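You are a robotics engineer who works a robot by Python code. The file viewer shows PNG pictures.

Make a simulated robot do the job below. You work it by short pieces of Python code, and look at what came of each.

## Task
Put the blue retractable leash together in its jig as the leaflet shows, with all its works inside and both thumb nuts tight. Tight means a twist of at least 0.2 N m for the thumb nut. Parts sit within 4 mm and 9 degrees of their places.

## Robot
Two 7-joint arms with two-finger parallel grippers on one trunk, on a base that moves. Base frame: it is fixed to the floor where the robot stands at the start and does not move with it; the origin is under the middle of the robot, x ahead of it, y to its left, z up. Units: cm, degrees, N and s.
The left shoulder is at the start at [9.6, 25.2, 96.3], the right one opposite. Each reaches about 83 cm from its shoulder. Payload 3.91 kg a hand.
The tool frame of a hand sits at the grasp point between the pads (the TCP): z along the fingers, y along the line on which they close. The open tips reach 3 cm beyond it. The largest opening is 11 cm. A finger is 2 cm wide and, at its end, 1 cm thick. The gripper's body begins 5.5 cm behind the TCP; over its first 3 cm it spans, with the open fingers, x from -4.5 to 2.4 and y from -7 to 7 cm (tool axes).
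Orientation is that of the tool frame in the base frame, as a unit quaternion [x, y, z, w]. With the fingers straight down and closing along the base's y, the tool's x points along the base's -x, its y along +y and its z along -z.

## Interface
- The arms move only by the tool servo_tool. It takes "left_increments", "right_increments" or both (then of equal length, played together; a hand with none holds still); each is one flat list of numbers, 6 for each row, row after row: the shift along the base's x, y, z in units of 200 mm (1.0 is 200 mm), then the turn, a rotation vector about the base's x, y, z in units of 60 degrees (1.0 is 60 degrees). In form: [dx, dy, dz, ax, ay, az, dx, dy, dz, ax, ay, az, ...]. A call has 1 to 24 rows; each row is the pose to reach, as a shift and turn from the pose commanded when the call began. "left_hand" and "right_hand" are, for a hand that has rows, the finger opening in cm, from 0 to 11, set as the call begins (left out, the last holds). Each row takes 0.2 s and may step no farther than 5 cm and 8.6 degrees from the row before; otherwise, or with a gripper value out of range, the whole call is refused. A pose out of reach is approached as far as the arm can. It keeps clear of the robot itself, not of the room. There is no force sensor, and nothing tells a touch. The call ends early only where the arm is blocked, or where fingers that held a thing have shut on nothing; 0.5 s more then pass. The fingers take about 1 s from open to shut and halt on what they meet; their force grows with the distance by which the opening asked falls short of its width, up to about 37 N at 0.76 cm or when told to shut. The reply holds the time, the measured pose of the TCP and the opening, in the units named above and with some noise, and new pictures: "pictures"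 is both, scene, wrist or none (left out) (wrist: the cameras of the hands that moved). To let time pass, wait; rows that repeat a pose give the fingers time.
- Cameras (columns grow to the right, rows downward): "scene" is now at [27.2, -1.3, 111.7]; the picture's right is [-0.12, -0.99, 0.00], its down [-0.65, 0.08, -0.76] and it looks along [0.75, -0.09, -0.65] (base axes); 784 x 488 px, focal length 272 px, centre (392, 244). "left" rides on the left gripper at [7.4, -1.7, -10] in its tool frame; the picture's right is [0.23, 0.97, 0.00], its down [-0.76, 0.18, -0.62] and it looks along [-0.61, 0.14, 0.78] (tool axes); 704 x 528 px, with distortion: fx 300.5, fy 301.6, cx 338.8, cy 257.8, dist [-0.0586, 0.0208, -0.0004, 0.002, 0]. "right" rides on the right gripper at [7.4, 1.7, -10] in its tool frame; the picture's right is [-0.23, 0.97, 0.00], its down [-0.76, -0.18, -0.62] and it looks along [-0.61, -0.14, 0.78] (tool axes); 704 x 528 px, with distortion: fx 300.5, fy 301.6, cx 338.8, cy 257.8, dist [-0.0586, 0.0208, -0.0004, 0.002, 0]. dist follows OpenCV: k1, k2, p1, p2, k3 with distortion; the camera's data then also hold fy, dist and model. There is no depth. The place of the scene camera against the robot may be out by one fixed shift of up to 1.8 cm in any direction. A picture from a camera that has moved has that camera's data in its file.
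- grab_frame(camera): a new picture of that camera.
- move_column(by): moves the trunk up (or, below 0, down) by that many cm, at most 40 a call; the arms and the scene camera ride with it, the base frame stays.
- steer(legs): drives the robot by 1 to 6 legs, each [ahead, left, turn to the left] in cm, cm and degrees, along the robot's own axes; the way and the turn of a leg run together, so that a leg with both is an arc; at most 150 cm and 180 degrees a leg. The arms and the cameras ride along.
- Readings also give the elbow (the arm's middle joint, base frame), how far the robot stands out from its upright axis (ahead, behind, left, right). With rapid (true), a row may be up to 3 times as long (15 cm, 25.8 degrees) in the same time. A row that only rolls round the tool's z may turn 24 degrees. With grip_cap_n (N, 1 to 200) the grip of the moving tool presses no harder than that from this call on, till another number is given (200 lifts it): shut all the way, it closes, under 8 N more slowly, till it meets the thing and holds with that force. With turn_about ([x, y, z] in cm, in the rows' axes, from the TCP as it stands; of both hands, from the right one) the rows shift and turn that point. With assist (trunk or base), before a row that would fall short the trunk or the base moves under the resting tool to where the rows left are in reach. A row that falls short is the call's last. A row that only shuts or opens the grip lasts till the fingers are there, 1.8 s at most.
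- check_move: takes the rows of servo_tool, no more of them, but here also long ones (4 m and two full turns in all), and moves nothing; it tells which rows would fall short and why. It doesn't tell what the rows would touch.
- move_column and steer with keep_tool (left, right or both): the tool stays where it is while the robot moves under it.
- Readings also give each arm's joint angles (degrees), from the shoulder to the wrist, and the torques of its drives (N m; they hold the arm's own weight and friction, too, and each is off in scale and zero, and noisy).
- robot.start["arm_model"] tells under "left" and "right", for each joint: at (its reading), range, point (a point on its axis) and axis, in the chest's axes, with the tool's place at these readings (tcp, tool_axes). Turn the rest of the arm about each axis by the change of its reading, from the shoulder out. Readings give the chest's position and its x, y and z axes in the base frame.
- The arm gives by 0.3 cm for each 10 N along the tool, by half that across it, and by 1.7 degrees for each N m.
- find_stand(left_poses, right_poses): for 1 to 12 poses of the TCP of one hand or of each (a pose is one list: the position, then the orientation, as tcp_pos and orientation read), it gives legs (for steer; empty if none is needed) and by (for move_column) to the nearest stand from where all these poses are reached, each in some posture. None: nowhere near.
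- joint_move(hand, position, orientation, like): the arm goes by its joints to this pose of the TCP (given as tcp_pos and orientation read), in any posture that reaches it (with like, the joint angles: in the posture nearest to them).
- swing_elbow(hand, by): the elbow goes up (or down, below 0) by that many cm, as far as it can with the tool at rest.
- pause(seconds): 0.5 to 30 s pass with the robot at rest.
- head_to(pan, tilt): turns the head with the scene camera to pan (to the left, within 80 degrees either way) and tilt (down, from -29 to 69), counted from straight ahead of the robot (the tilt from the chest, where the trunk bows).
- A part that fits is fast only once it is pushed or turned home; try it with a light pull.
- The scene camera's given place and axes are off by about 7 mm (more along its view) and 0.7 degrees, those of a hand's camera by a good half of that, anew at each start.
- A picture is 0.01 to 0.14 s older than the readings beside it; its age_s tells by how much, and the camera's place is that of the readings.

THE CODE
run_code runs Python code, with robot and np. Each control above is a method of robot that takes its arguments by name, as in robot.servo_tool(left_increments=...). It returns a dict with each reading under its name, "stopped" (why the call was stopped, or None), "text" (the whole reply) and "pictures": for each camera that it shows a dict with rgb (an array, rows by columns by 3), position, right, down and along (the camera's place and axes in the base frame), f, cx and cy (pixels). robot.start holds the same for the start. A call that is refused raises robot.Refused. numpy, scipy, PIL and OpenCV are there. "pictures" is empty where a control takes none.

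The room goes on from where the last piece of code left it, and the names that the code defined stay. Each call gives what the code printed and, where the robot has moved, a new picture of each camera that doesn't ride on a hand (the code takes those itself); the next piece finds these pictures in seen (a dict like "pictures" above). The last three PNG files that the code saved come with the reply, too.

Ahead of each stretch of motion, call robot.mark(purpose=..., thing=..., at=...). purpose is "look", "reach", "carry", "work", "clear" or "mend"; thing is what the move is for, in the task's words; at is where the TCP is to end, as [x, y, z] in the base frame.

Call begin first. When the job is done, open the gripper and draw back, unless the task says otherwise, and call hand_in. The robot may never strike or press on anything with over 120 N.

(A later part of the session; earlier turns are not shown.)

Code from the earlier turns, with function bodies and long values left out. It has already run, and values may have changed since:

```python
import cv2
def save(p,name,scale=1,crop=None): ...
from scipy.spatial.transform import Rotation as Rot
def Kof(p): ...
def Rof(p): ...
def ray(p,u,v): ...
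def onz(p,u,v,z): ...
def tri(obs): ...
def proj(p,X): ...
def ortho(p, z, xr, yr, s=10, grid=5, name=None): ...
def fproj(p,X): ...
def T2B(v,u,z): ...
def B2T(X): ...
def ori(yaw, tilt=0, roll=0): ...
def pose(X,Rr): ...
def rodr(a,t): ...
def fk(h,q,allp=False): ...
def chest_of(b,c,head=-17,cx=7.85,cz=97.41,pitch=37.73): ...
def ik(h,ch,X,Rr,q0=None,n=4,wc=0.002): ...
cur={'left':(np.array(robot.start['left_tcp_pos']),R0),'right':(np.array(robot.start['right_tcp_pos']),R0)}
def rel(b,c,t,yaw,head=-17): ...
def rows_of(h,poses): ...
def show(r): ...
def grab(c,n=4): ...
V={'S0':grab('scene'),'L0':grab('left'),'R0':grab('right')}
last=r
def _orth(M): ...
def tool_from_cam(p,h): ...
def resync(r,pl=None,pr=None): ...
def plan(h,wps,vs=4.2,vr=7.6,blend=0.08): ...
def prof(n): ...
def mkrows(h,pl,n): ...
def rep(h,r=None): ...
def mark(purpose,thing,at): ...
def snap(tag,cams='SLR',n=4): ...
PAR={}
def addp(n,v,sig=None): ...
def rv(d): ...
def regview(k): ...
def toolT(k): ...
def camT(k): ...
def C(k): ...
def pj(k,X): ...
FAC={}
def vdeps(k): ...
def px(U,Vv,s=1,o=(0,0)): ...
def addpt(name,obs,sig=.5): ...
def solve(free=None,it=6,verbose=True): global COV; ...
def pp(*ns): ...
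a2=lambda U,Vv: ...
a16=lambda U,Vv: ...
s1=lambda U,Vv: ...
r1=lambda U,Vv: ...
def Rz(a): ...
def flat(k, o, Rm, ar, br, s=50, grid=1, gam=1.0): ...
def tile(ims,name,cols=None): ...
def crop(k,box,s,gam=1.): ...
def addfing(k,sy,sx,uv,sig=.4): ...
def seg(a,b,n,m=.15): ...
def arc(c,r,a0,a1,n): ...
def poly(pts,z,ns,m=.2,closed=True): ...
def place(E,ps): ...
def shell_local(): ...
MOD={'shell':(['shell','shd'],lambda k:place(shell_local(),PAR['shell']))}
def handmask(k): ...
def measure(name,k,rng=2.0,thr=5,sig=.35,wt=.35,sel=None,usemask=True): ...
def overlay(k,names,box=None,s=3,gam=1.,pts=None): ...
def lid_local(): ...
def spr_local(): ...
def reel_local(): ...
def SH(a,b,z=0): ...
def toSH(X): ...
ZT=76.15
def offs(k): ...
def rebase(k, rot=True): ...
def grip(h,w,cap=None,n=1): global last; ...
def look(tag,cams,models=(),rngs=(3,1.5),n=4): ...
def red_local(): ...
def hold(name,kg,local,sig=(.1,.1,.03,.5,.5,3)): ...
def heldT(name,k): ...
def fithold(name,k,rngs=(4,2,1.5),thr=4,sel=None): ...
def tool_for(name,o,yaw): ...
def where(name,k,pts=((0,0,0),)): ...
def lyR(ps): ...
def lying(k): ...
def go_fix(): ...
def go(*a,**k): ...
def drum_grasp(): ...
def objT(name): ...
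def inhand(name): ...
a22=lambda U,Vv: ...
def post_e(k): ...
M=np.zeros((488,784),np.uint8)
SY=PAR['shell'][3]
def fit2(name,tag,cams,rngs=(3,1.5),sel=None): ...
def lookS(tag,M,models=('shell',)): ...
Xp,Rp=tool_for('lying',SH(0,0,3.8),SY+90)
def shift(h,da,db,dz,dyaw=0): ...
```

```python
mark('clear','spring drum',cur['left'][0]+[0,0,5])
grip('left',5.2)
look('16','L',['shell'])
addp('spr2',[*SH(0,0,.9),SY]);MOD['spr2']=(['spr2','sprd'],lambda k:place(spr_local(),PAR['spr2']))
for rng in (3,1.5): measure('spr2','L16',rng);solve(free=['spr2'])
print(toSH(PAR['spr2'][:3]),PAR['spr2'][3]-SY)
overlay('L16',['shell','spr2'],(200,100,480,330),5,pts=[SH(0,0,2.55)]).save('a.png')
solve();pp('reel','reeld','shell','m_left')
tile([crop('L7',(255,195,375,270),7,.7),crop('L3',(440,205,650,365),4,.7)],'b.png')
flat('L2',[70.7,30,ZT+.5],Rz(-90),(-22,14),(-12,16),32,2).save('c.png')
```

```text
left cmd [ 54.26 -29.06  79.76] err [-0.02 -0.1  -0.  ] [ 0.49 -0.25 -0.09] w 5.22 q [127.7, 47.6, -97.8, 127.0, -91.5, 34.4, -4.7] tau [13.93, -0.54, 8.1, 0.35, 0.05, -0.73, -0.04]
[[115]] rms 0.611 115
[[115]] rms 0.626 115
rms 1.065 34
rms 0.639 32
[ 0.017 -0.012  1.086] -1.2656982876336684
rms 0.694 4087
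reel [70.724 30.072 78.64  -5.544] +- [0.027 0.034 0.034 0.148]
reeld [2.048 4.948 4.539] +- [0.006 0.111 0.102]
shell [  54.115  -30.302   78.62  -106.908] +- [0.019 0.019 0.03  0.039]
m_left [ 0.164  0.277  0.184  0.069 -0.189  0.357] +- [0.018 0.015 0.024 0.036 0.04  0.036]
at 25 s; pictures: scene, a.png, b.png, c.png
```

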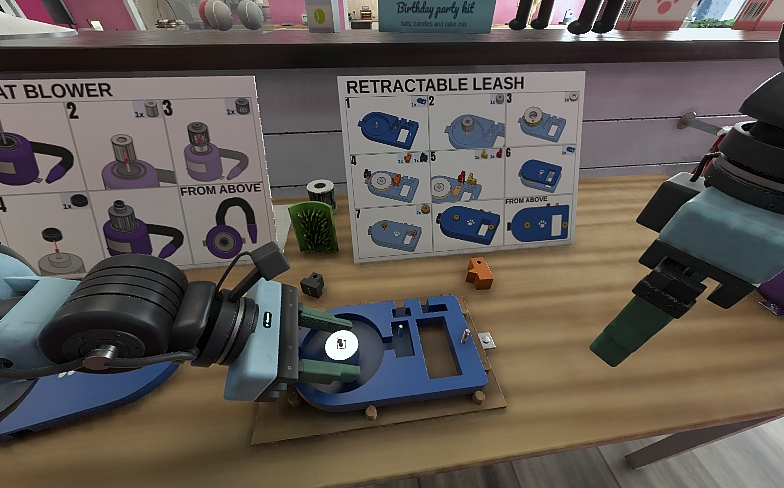

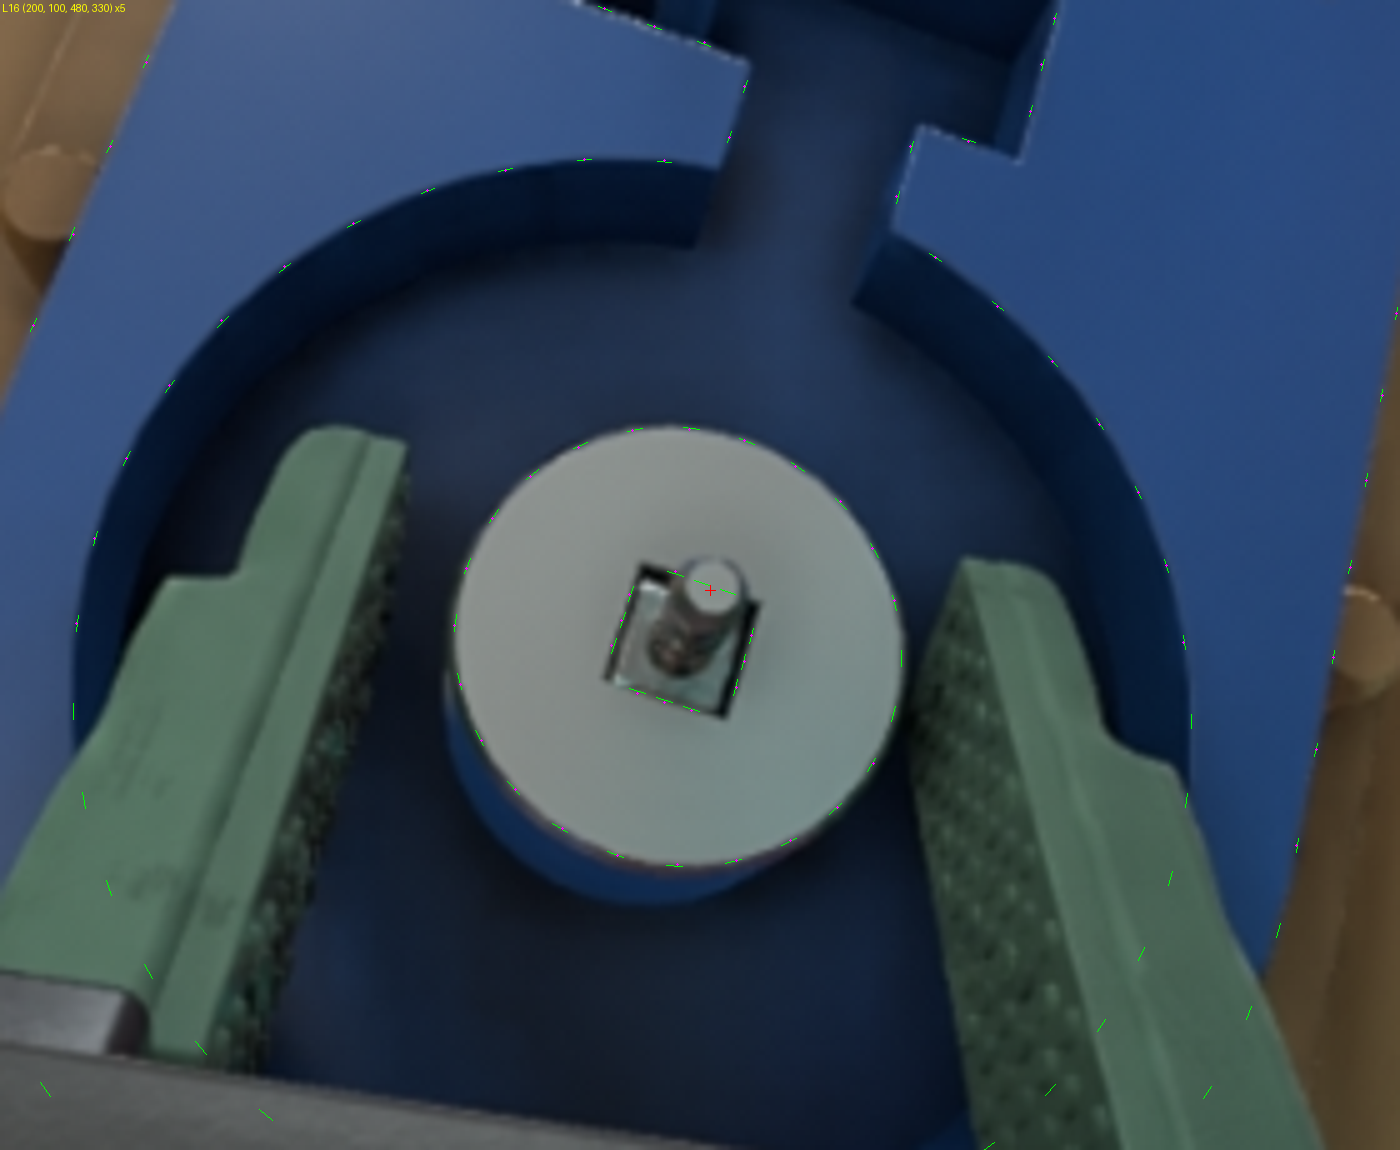

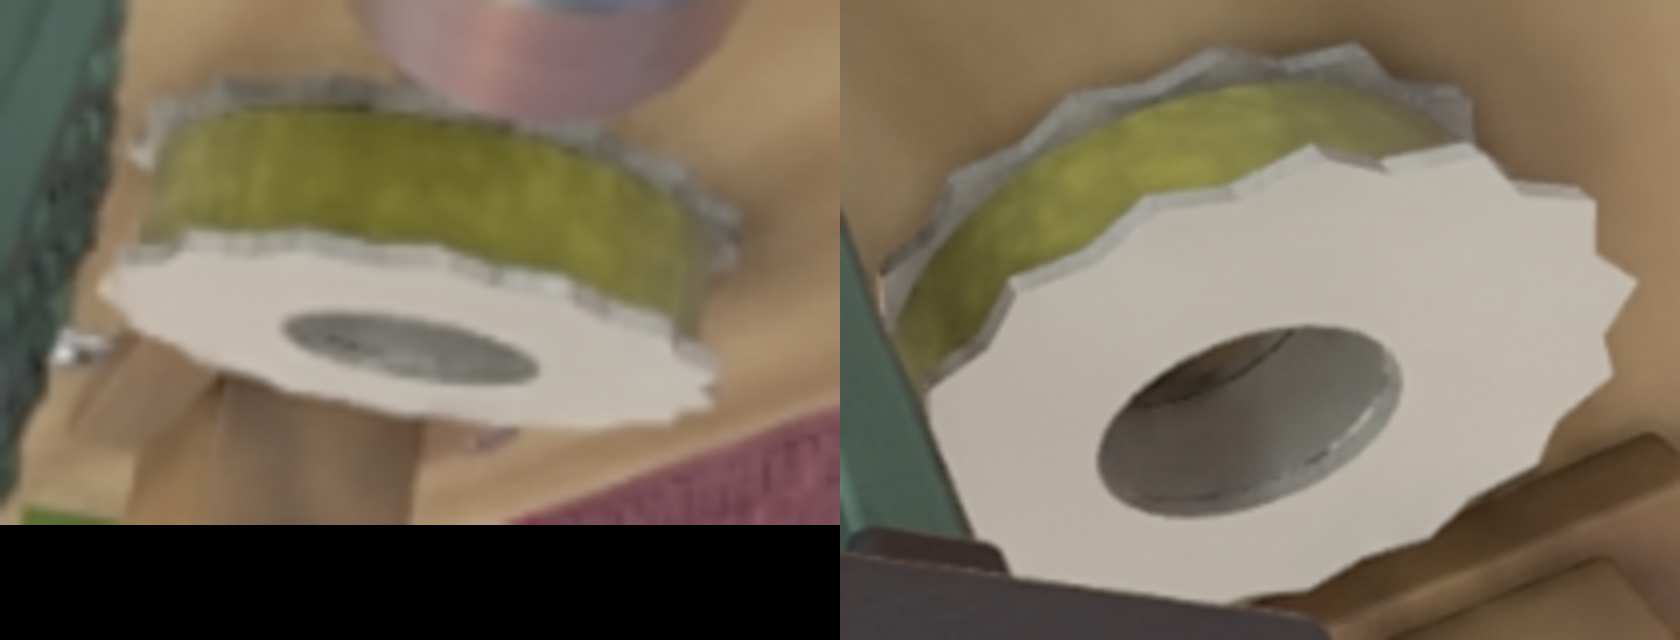

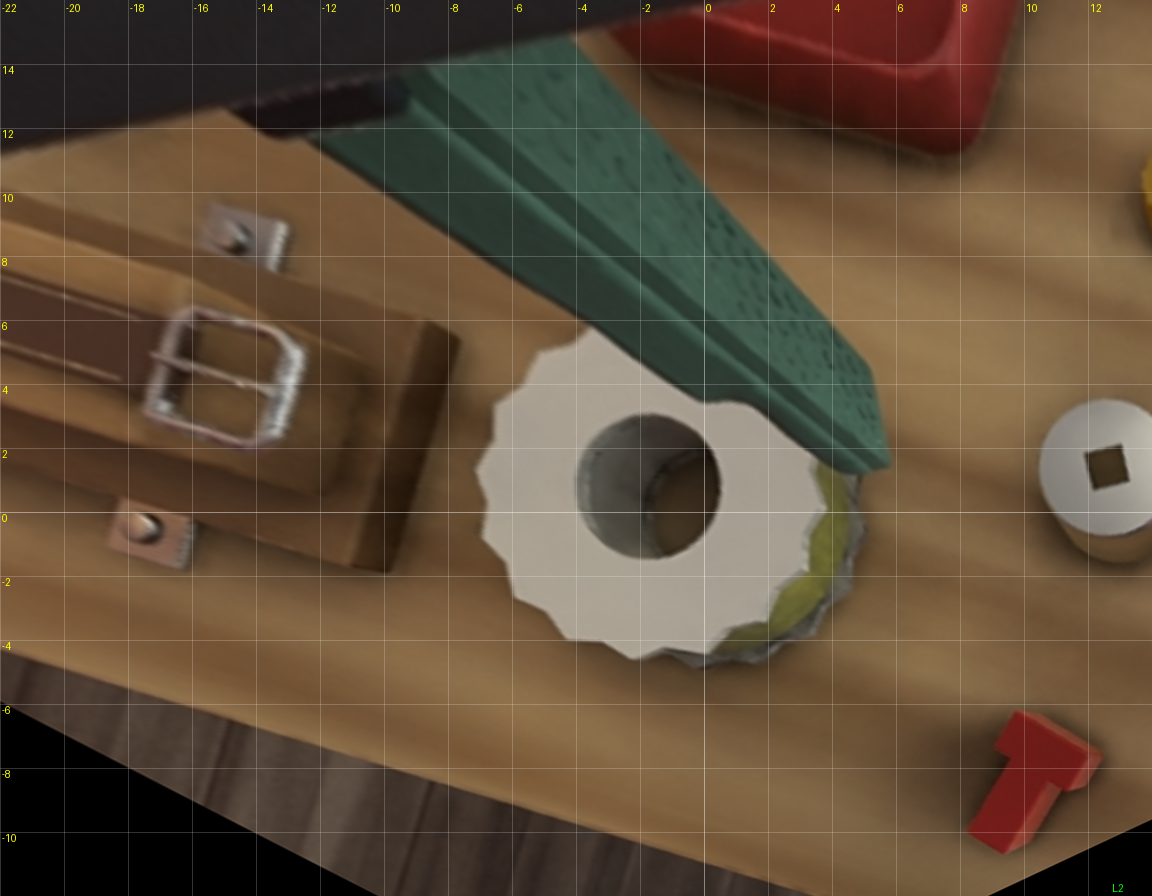

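```python
ZT=76.05
X0=cur['left'][0]
go(left=[(X0+[.3,1.5,4.5],ori(79,-44))],vs=2.5)
g=np.array([70.72,30.07,80.64])
w=[(X0+[3,10,8.5],ori(70,-33)),(g+[-2,-7,6.5],ori(34,-4)),(g+[0,0,3.2],ori(28.2))]
mark('reach','reel',g)
go(left=w,lh=11)
look('17','L',['reel','red','lid'])
print(offs('L17'),last['left_elbow'])
solve();pp('reel','reeld')
overlay('L17',['reel','red','lid'],(0,0,704,400),2.2).save('a.png')
```

```text
left cmd [ 54.56 -27.56  84.26] err [-0.04 -0.03 -0.06] [0.51 0.25 0.03] w 5.22 q [134.7, 48.1, -94.8, 126.6, -80.1, 44.3, -8.2] tau [13.71, -1.04, 8.34, -0.6, -0.02, -0.75, 0.0]
left cmd [70.72 30.07 83.84] err [ 0.02 -0.06 -0.14] [ 0.11 -0.44  0.18] w 11.01 q [134.2, 88.6, -85.2, 81.2, -91.8, 100.7, -142.1] tau [7.5, -2.39, 8.14, 0.47, -0.09, -0.11, 0.04]
[[56, 0, 0]] rms 0.963 56
[[54, 0, 0]] rms 0.784 54
(array([ 0.125, -0.066, -0.031]), array([ 0.137, -0.45 ,  0.236])) [40.51, 31.87, 96.91]
rms 0.695 4141
reel [70.716 30.074 78.633 -5.539] +- [0.025 0.031 0.032 0.124]
reeld [2.049 4.945 4.535] +- [0.005 0.111 0.102]
at 29 s; pictures: scene, a.png
```

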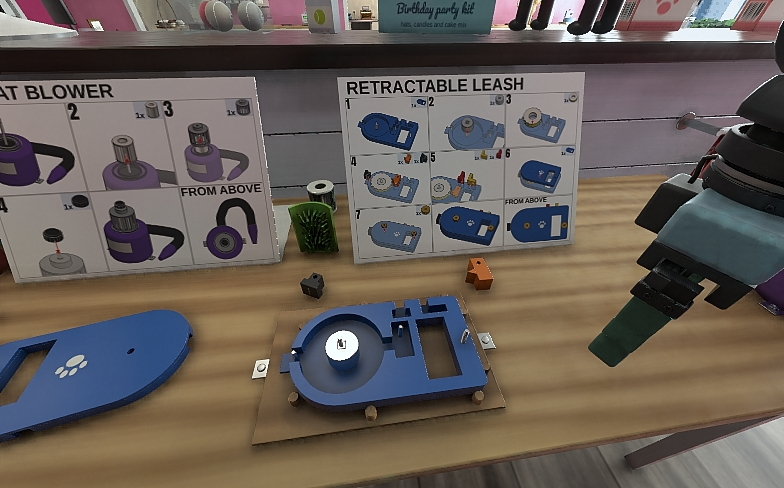

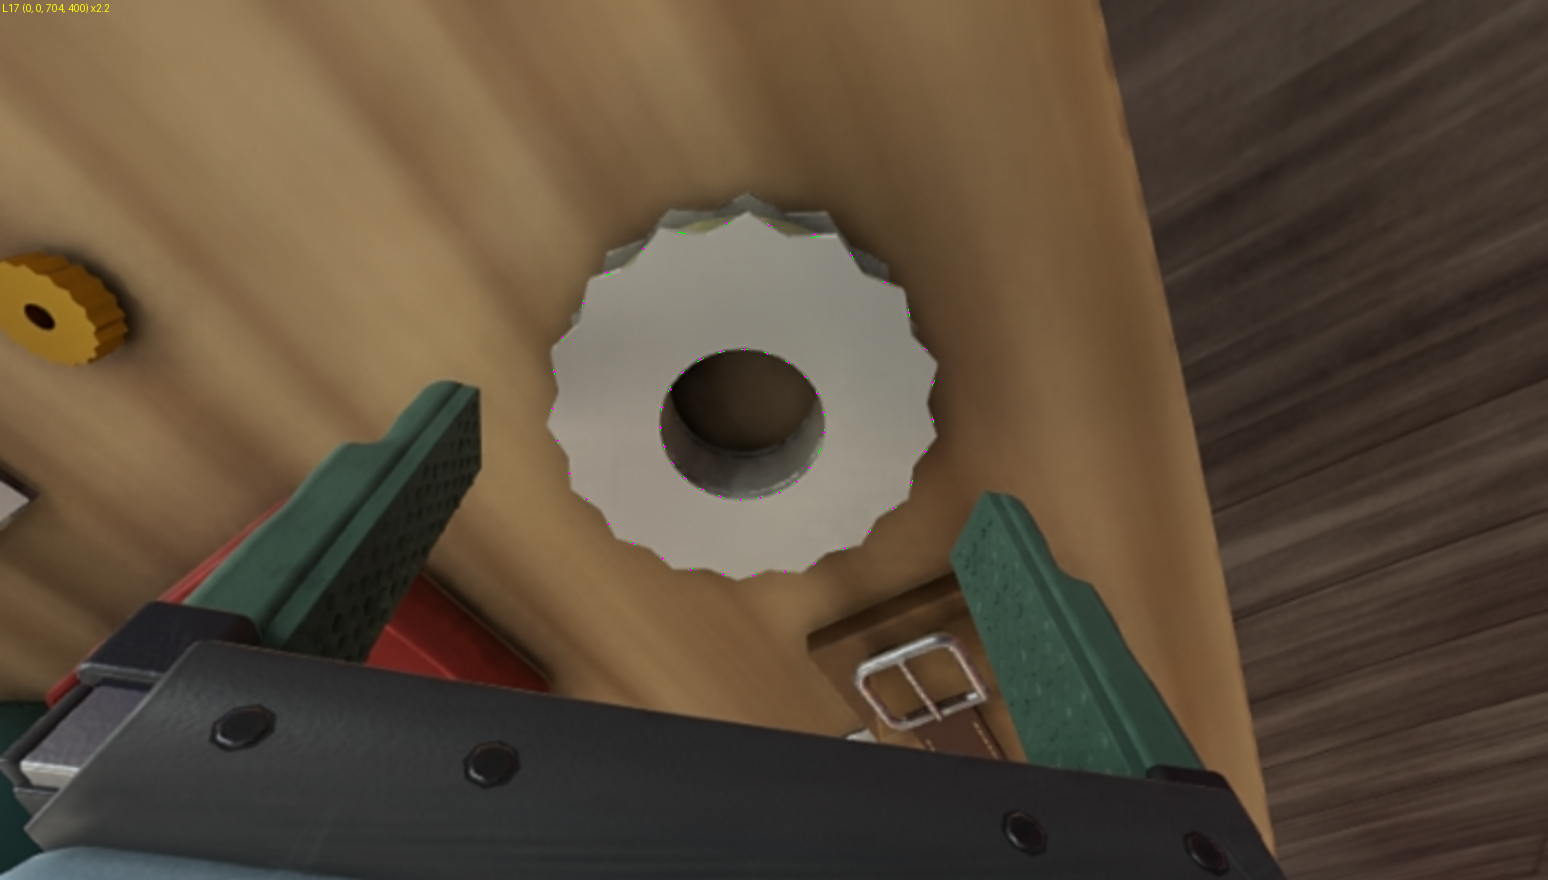

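```python
def rebase(k,g=.6):
    h=V[k]['cam'];X,Rm=toolT(k);c=cur[h]
    cur[h]=(c[0]+g*(X-c[0]),Rot.from_rotvec(g*(Rot.from_matrix(Rm)*c[1].inv()).as_rotvec())*c[1])
rebase('L17')
go(left=[(g,ori(28.2))],vs=1.8)
look('18','L',['reel']);print(offs('L18'))
grip('left',0,n=2)
look('19','L')
hold('reel','L18',reel_local,(.15,.15,.05,.7,.7,3));fithold('reel','L19');print(inhand('reel')[0])
overlay('L19',['h_reel'],(120,80,560,370),3.4).save('a.png')
```

```text
left cmd [70.72 30.07 80.64] err [ 0.01 -0.22 -0.03] [-0.19 -0.17  0.29] w 11.01 q [130.5, 89.4, -87.0, 81.9, -90.6, 95.4, -142.0] tau [7.44, -0.55, 8.15, 0.21, 0.02, -0.08, 0.01]
[[44]] rms 1.044 44
[[44]] rms 0.961 44
(array([ 0.052, -0.107, -0.006]), array([-0.246, -0.231,  0.247]))
left cmd [70.72 30.07 80.64] err [ 0.   -0.22 -0.04] [-0.19 -0.17  0.29] w 9.54 q [130.5, 89.5, -87.0, 82.0, -90.6, 95.4, -142.0] tau [7.85, -1.04, 8.25, -0.19, 0.05, 0.04, -0.07]
held reel 56 rms 1.21 [-0.02  -0.141 -0.014 -0.033 -0.098 -0.281] +- [0.008 0.005 0.014 0.186 0.184 0.14 ]
[-0.021 -0.006  1.987]
at 31 s; pictures: scene, a.png
```

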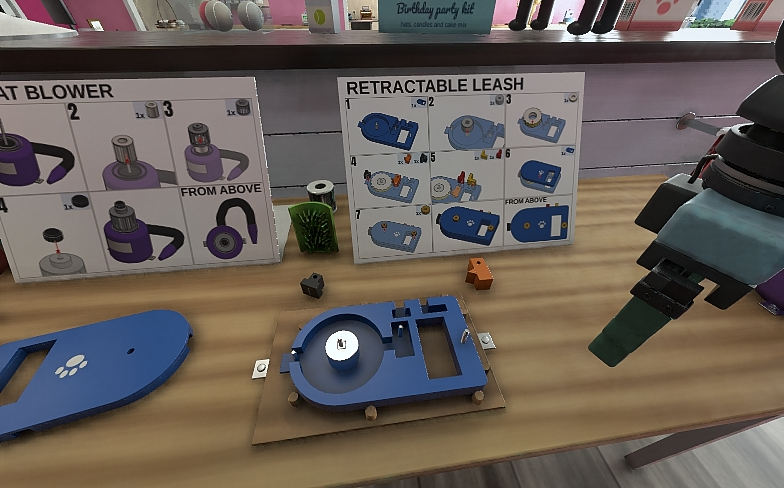

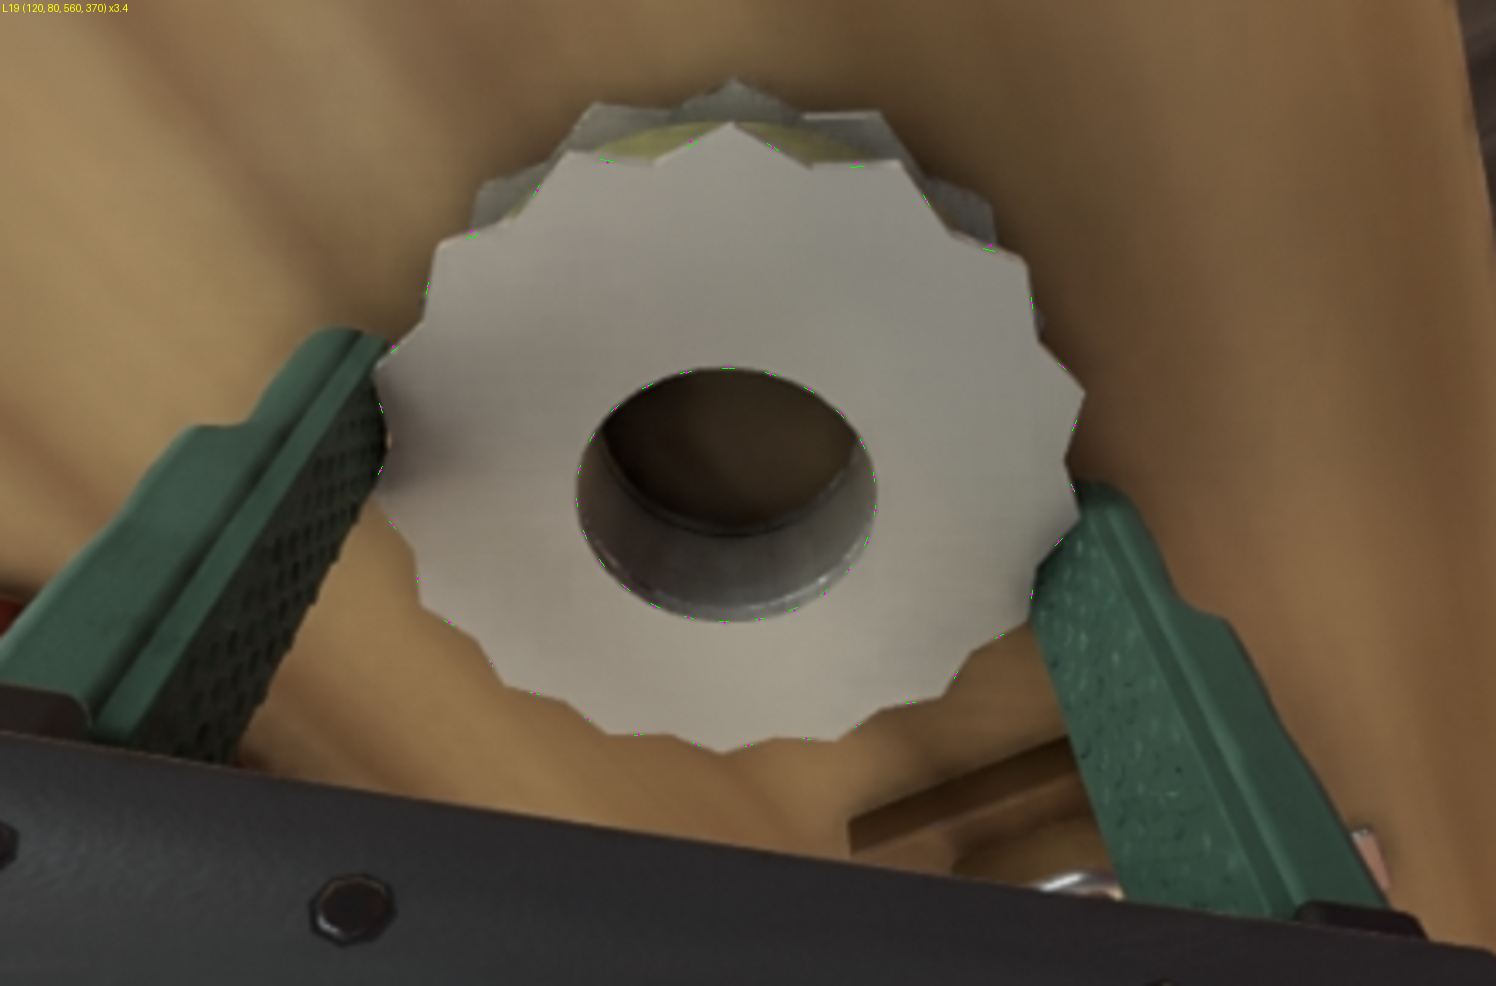

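```python
SY=PAR['shell'][3];RY=-22.5
Xp,Rp=tool_for('reel',SH(0,0,4.3),RY)
mark('carry','reel',Xp-[0,0,3.2])
X0=cur['left'][0]
go(left=[(X0+[0,0,3.5],ori(28.2))],vs=1.5)
look('20','L');fithold('reel','L20')
assert abs(PAR['d_reel'][3:5]).max()<1
Xp,Rp=tool_for('reel',SH(0,0,4.3),RY)
go(left=[(X0+[-2,-7,6.5],ori(26)),(Xp+[1,4,2.6],ori(12)),(Xp+[0,0,2.0],Rp),(Xp,Rp)],vs=3.2)
look('21','L',['shell']);fithold('reel','L21')
where('reel','L21',[(0,0,0),(0,0,-2.6)]);print(offs('L21'))
overlay('L21',['shell','h_reel'],(0,0,704,400),2.2).save('a.png')
```

```text
left cmd [70.72 30.07 84.14] err [-0.03 -0.03 -0.08] [-0.19 -0.17  0.29] w 9.54 q [132.8, 88.5, -83.1, 80.8, -91.6, 101.5, -142.3] tau [8.52, -2.1, 8.45, -0.05, -0.06, 0.02, -0.05]
held reel 54 rms 1.15 [-0.013 -0.148 -0.018 -0.145 -0.18  -0.305] +- [0.009 0.005 0.014 0.188 0.186 0.143]
left cmd [ 54.1  -30.28  84.9 ] err [-0.12 -0.1   0.05] [ 0.02 -0.04 -0.04] w 9.54 q [136.0, 19.5, -85.5, 108.7, -80.5, 93.9, -61.9] tau [15.77, 1.01, 8.49, -1.08, -0.11, -0.12, -0.07]
[[104]] rms 0.93 104
[[100]] rms 0.71 100
held reel 54 rms 1.12 [-0.015 -0.145 -0.02  -0.098 -0.182 -0.281] +- [0.009 0.005 0.014 0.188 0.189 0.145]
reel in shell frame [array([ 0.05 , -0.026,  4.312]), array([ 0.049, -0.023,  1.712])] yaw/pitch/roll [84.44 -0.08  0.02]
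(array([-0.043, -0.045,  0.01 ]), array([ 0.03 , -0.065,  0.059]))
at 38 s; pictures: scene, a.png
```

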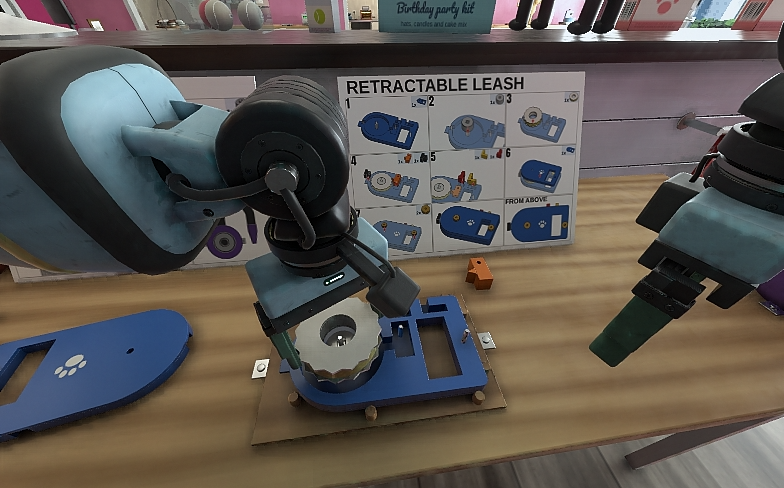

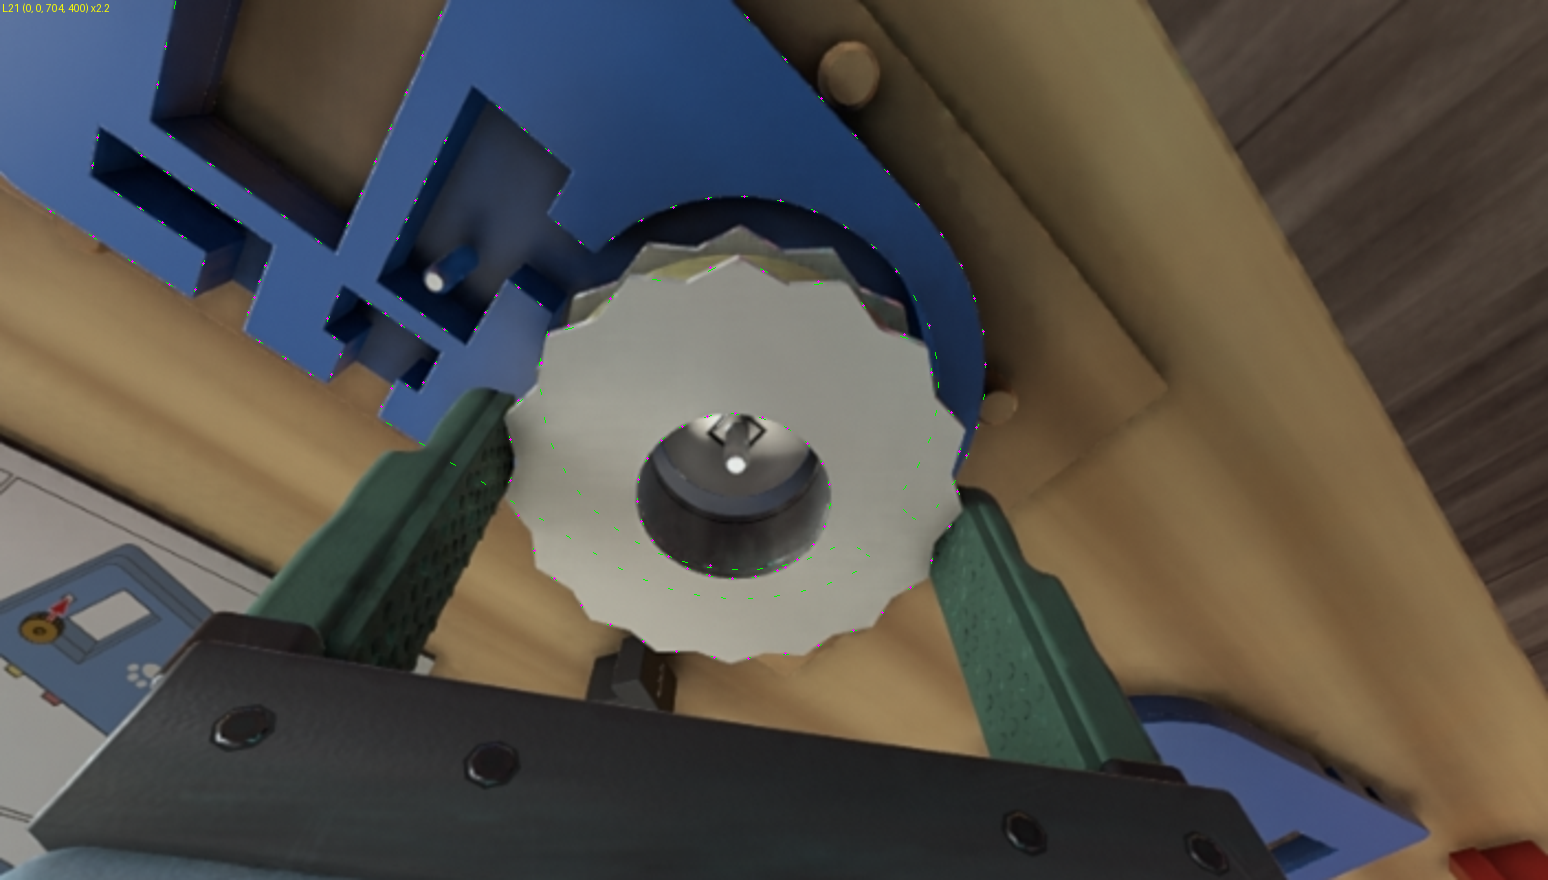

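```python
OCC={}   # model name -> height; masks what these parts hide
def occmask(k):
    M=np.zeros(V[k]['rgb'].shape[:2],np.uint8)
    for n,hgt in OCC.items():
        X=MOD[n][1](k)[:,:3];c=X.mean(0);X=c+(X-c)*1.08;X=np.vstack([X,X-[0,0,hgt]])
        o,Rm=camT(k);Xc=(X-o)@Rm
        if (Xc[:,2]<1).any() or (abs(Xc[:,:2]/Xc[:,2:]).max(1)>2.5).all():continue
        cv2.fillConvexPoly(M,cv2.convexHull(np.clip(pj(k,X),-3000,3000).astype(np.int32)),1)
    return M
def look(tag,cams,models=(),rngs=(3,1.5),n=4):
    snap(tag,cams,n)
    for c in cams: regview(c+tag);V[c+tag]['mask']=occmask(c+tag)
    if models:
        for rng in rngs:
            cnt=[[measure(m,c+tag,rng) for m in models] for c in cams];solve(free=['v_'+c+tag for c in cams],verbose=rng==rngs[-1])
OCC['h_reel']=2.6
V['L21']['mask']=occmask('L21');measure('shell','L21',1.5);solve(free=['v_L21']);where('reel','L21',[(0,0,-2.6)])
go(left=[shift('left',-.03,.01,-.3),shift('left',-.03,.01,-1.1)],vs=.4)
look('22','L',['shell']);fithold('reel','L22')
where('reel','L22',[(0,0,0),(0,0,-2.6)]);print(offs('L22'))
overlay('L22',['shell','h_reel'],(0,0,704,400),2.2).save('a.png')
```

```text
rms 0.512 92
reel in shell frame [array([ 0.05 , -0.021,  1.707])] yaw/pitch/roll [84.43 -0.08  0.01]
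left cmd [ 54.12 -30.25  83.8 ] err [-0.13 -0.06  0.05] [ 0.01  0.07 -0.04] w 9.54 q [135.0, 19.6, -86.2, 109.1, -81.7, 93.2, -61.8] tau [15.92, 0.73, 8.55, -1.09, -0.09, -0.08, 0.01]
rms 0.676 89
held reel 55 rms 1.08 [-0.016 -0.146 -0.018 -0.166 -0.174 -0.315] +- [0.008 0.005 0.014 0.187 0.185 0.14 ]
reel in shell frame [array([ 0.037, -0.   ,  3.217]), array([ 0.035, -0.002,  0.617])] yaw/pitch/roll [84.46  0.04  0.03]
(array([-0.032, -0.064,  0.017]), array([0.027, 0.013, 0.05 ]))
at 39 s; pictures: scene, a.png
```

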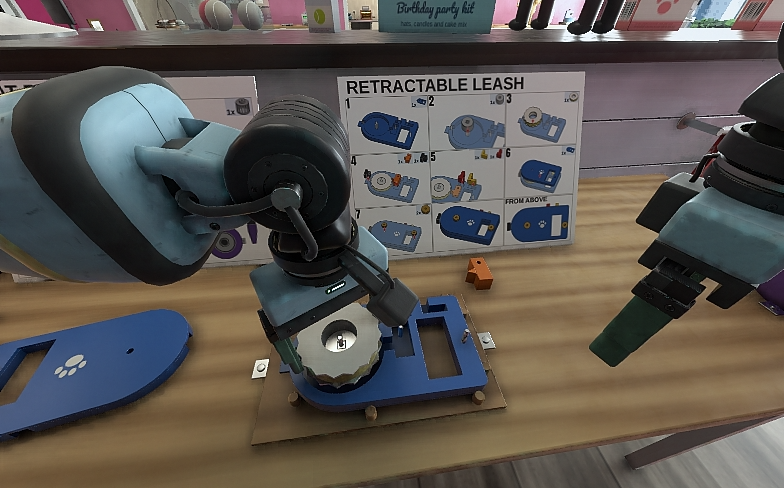

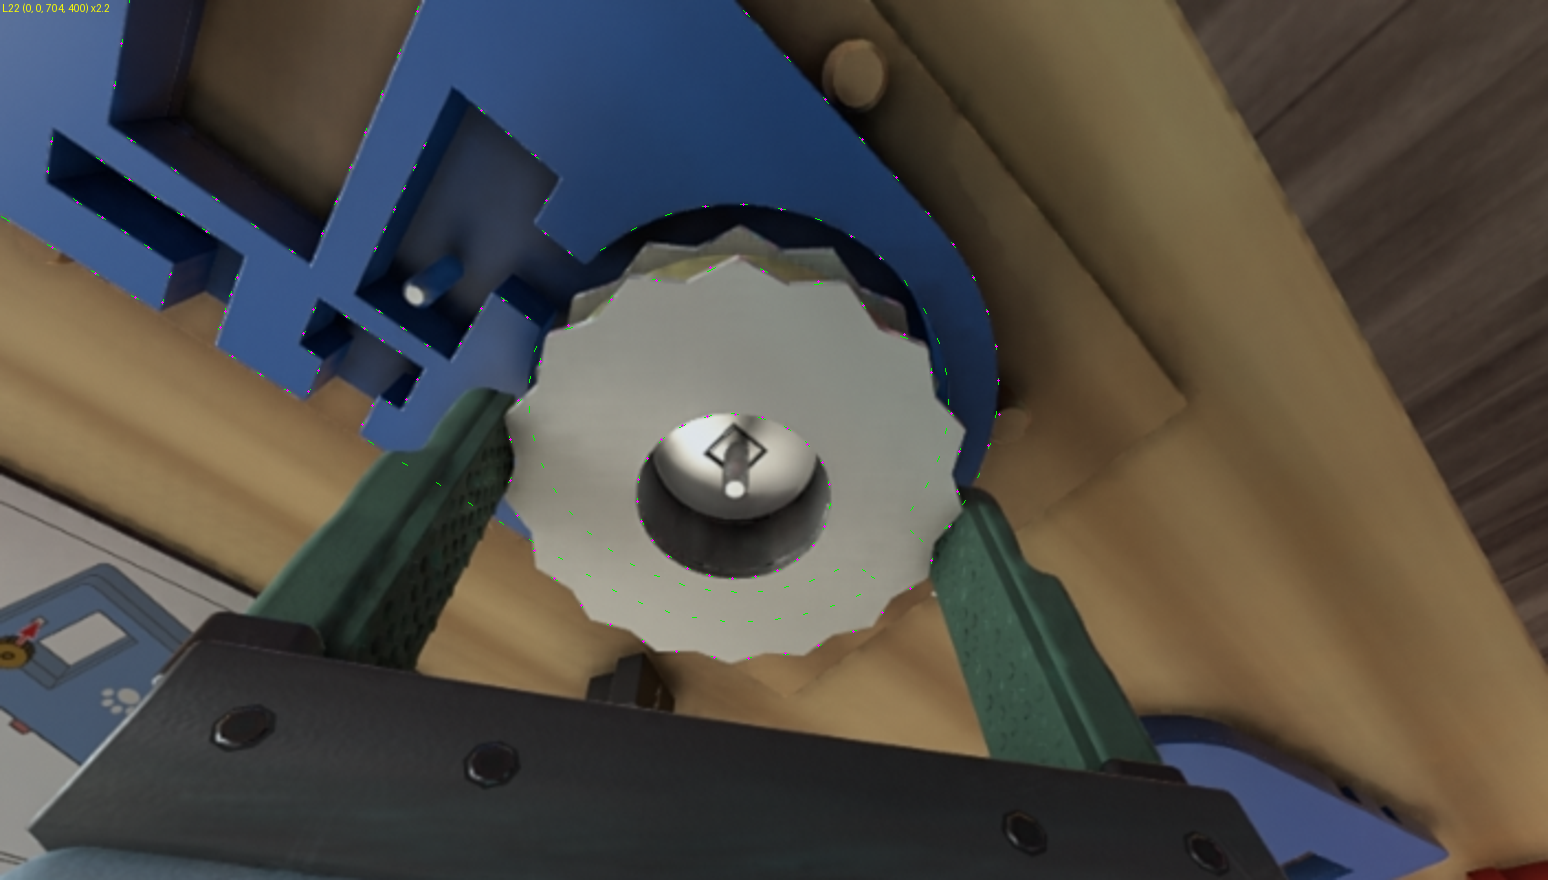

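```python
go(left=[shift('left',-.02,0,-2.12)],vs=.8)
look('23','L',['shell']);fithold('reel','L23')
where('reel','L23',[(0,0,0),(0,0,-2.6)]);print(offs('L23'))
assert toSH(heldT('reel','L23')[0])[2]<1.3
mark('clear','reel',cur['left'][0]+[0,0,5])
grip('left',10.8)
look('24','L',['shell'])
del OCC['h_reel']
addp('reel2',[*SH(0,0,1.05),RY]);MOD['reel2']=(['reel2','reeld'],lambda k:place(reel_local(),PAR['reel2']))
sel=np.arange(56)>=24
for rng in (3,1.5): measure('reel2','L24',rng,sel=sel);solve(free=['reel2'])
print(toSH(PAR['reel2'][:3]),PAR['reel2'][3]-SY)
OCC['reel2']=1.0
overlay('L24',['shell','reel2'],(0,0,704,400),2.2).save('a.png')
solve();pp('p_pawl','p_blk')
pw=PAR['p_pawl'];pb=PAR['p_blk']
tile([flat(k,pw,Rz(-107),(-4,3),(-6,2.5),55) for k in ['S1','R1','R0','R2']]+[flat(k,pb,Rz(-140),(-3.5,3.5),(-5,3.5),55,gam=.6) for k in ['S1','L1','L13','L15']],'b.png',4)
```

```text
left cmd [ 54.12 -30.23  81.68] err [-0.09 -0.16 -0.11] [ 0.02 -0.04  0.07] w 9.54 q [133.9, 19.8, -88.6, 109.8, -83.7, 90.9, -61.7] tau [15.79, 0.4, 8.65, -0.89, -0.09, -0.14, -0.01]
rms 0.758 74
held reel 52 rms 0.94 [-0.023 -0.134 -0.021  0.142 -0.044 -0.199] +- [0.008 0.006 0.014 0.194 0.185 0.13 ]
reel in shell frame [array([0.006, 0.027, 1.108]), array([ 0.017,  0.03 , -1.492])] yaw/pitch/roll [84.37 -0.08 -0.24]
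(array([-0.009, -0.076,  0.025]), array([ 0.051, -0.06 ,  0.077]))
left cmd [ 54.12 -30.23  81.68] err [-0.09 -0.16 -0.11] [ 0.02 -0.04  0.07] w 10.83 q [133.9, 19.8, -88.6, 109.8, -83.7, 90.9, -61.7] tau [15.77, 0.31, 8.35, -1.09, -0.01, -0.03, -0.04]
rms 0.733 70
rms 0.0 0
rms 0.0 0
[0.   0.   1.05] 84.40037960913305
rms 0.691 4510
p_pawl [ 59.473 -55.485  78.585] +- [0.069 0.06  0.078]
p_blk [ 67.501 -29.9    78.634] +- [0.064 0.043 0.092]
at 41 s; pictures: scene, a.png, b.png
```

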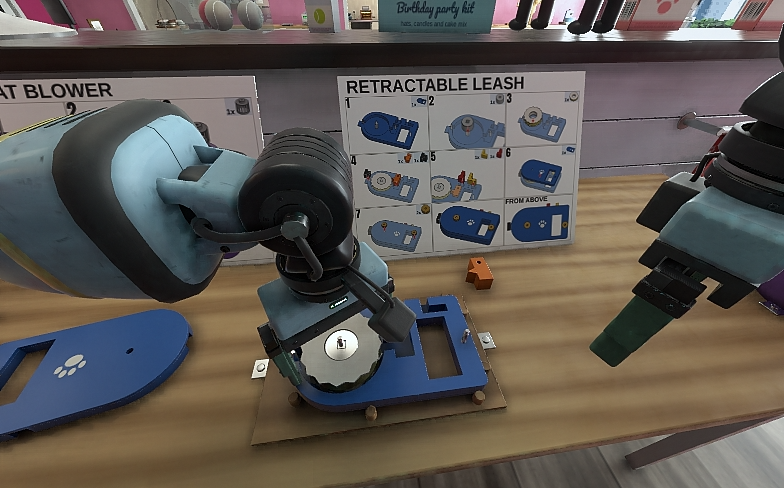

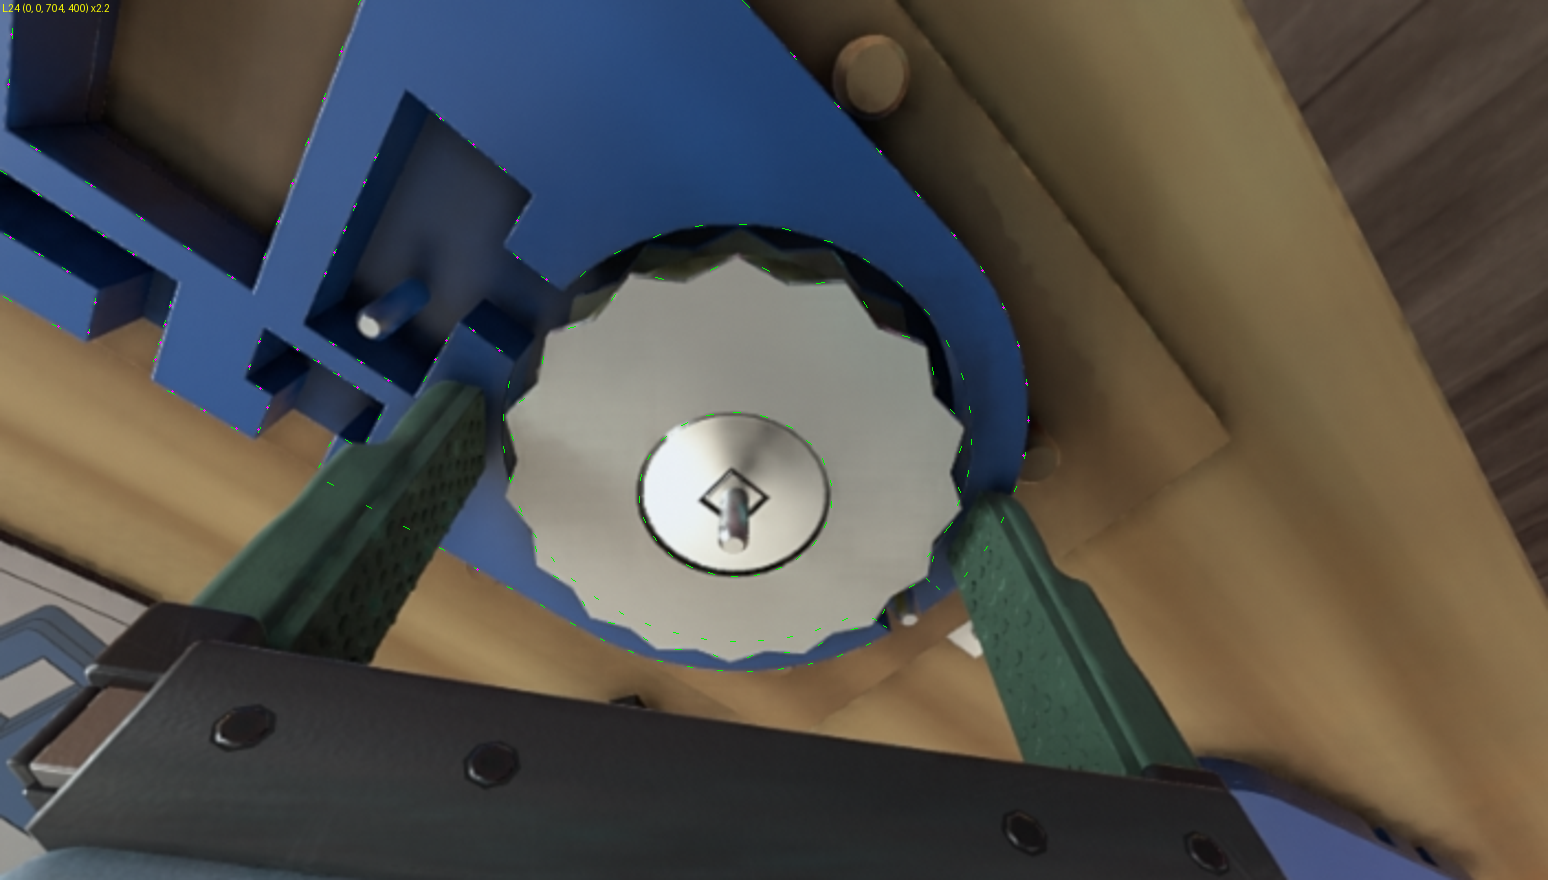

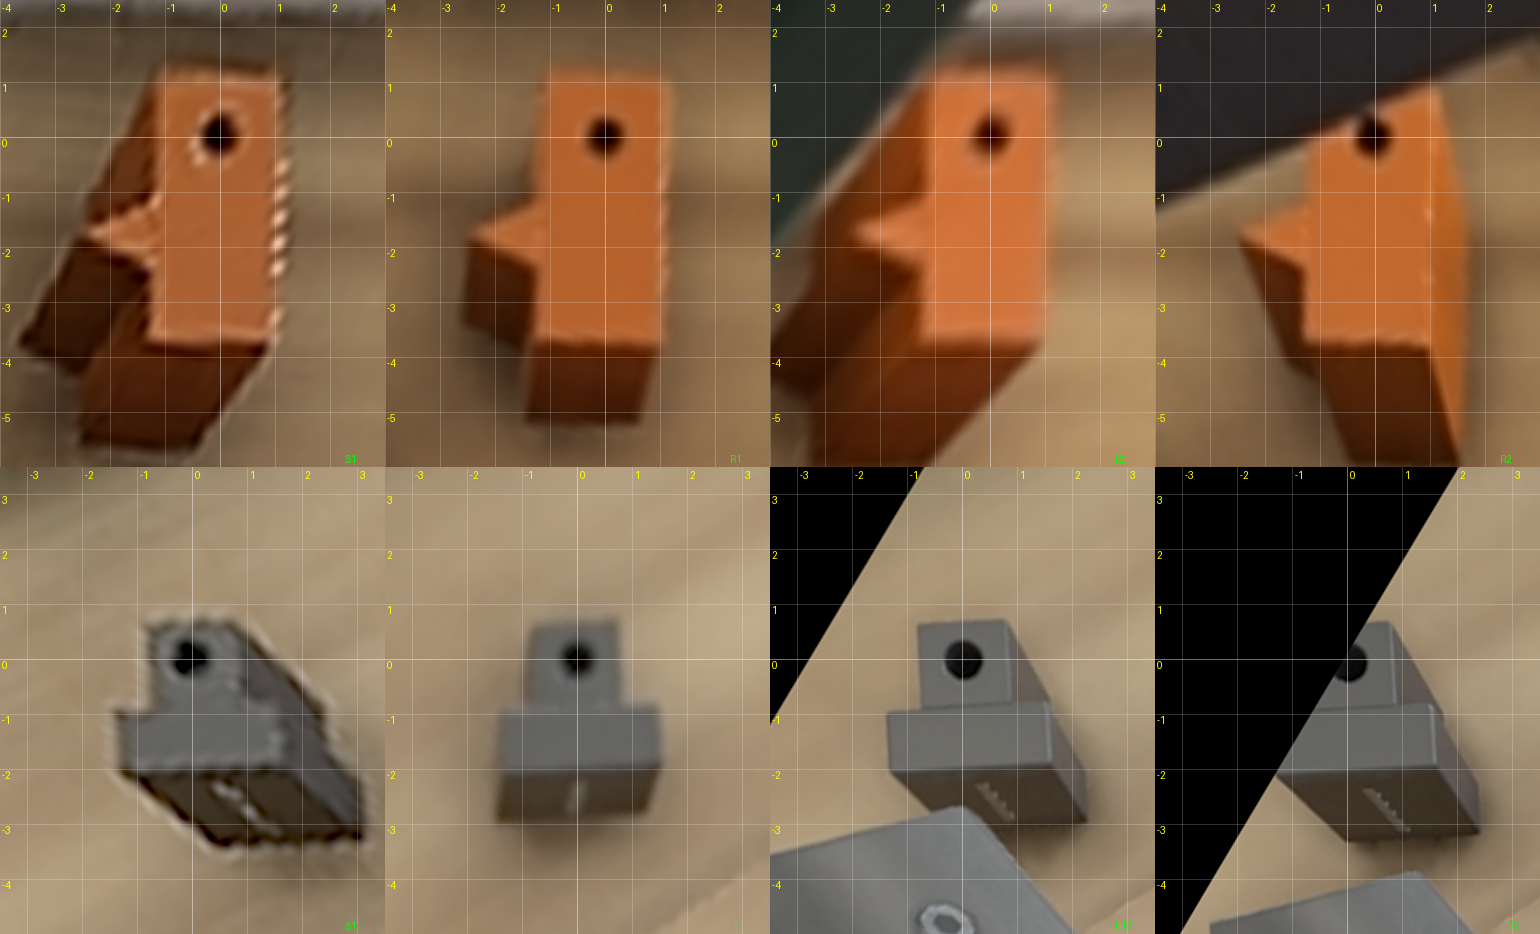

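```python
for rng in (3,1.5): measure('reel2','L24',rng,sel=sel,usemask=False);solve(free=['reel2'])
print(toSH(PAR['reel2'][:3]),PAR['reel2'][3]-SY)
addp('pawl',[*pw,-108.7]);addp('pawld',[1.15,1.18,3.75,2.5,.6,.35],.06)
def pawl_local():
    w,t,b,tp,tb,r=PAR['pawld'];return np.vstack([poly([(-w,t),(w,t),(w,-b),(-w,-b),(-w,-1.8-tb),(-tp,-1.8),(-w,-1.8+tb)],0,[5,10,5,2,2,2,5],.2),arc([0,0,0],r,0,315,8)])
MOD['pawl']=(['pawl','pawld'],lambda k:place(pawl_local(),PAR['pawl']))
addp('gd',[*pb,-137.5]);addp('gdd',[.82,.7,.88,1.48,2.0,.35],.06)
def gd_local():
    w,t,n,hw,b,r=PAR['gdd'];return np.vstack([poly([(-w,t),(w,t),(w,-n),(hw,-n),(hw,-b),(-hw,-b),(-hw,-n),(-w,-n)],0,[4,4,1,3,6,3,1,4],.2),arc([0,0,0],r,0,315,8)])
MOD['gd']=(['gd','gdd'],lambda k:place(gd_local(),PAR['gd']))
for rng in (2,1.5):
    print([measure('pawl',k,rng) for k in ['S1','S2','R0','R1','R2']],[measure('gd',k,rng,thr=3,usemask=False) for k in ['S1','L1','L13','L14','R1']]);solve(free=['pawl','pawld','gd','gdd'])
pp('pawl','pawld','gd','gdd')
lf=lambda U,Vv:px(U,Vv,5.5,(330,65))
print('bottom',B2T(onz(C('S2'),*lf(135,1098),ZT)),B2T(onz(C('S2'),*lf(1338,985),ZT)))
for obs in [[(C('S2'),*lf(548,474)),(C('S0'),*px(487,276,5,(530,80)))],[(C('S2'),*lf(958,458)),(C('S0'),*px(884,296,5,(530,80)))]]:
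    X,e=tri(obs);print(B2T(X),e)
X,e=tri([(C('S1'),*a2(577,413)),(C('S0'),*a2(988,328))]);print('brush',B2T(X),e)
def OBJ(n,p): return PAR[n][:3]+Rz(PAR[n][3])@np.array(p,float)
print(B2T(OBJ('pawl',[0,.1,0])),B2T(OBJ('gd',[0,-1.44,0])))
gp=OBJ('pawl',[0,.1,2.05]);gr=OBJ('red',[0,2.6,2.05])
XL=cur['left'][0]
wl=[(XL+[0,0,5],ori(14)),(XL+[2,10,6.5],ori(35)),(gr+[0,-3,5.5],ori(140)),(gr+[0,0,3.5],ori(PAR['red'][3]+90))]
wr=[(gp+[-2,0,5],ori(-16)),(gp+[0,0,3.2],ori(PAR['pawl'][3]+90))]
go(left=wl,right=wr,check=True)
```

```text
rms 0.795 32
rms 0.693 31
[0.018 0.04  1.034] 84.42905229129514
[39, 39, 22, 38, 0] [32, 34, 33, 34, 32]
rms 0.979 303
[38, 38, 21, 38, 0] [32, 32, 32, 34, 30]
rms 0.853 295
pawl [  59.516  -55.493   78.559 -108.581] +- [0.036 0.032 0.042 0.559]
pawld [1.168 1.168 3.741 2.506 0.607 0.293] +- [0.014 0.034 0.03  0.058 0.043 0.02 ]
gd [  67.531  -29.916   78.572 -136.455] +- [0.021 0.01  0.027 0.295]
gdd [0.833 0.707 0.848 1.493 1.963 0.348] +- [0.007 0.015 0.018 0.008 0.013 0.007]
bottom [ 77.978 -14.888  76.05 ] [ 78.252 -57.506  76.05 ]
[ 87.109 -29.342  92.336] [0.12, 0.12]
[ 86.066 -42.159  92.682] [0.07, 0.07]
brush [82.468 -5.115 86.325] [0.13, 0.13]
[ 73.24  -35.67   78.559] [72.073 -8.157 78.572]
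22 rows: every row is in reach
at 41 s; pictures: scene
```

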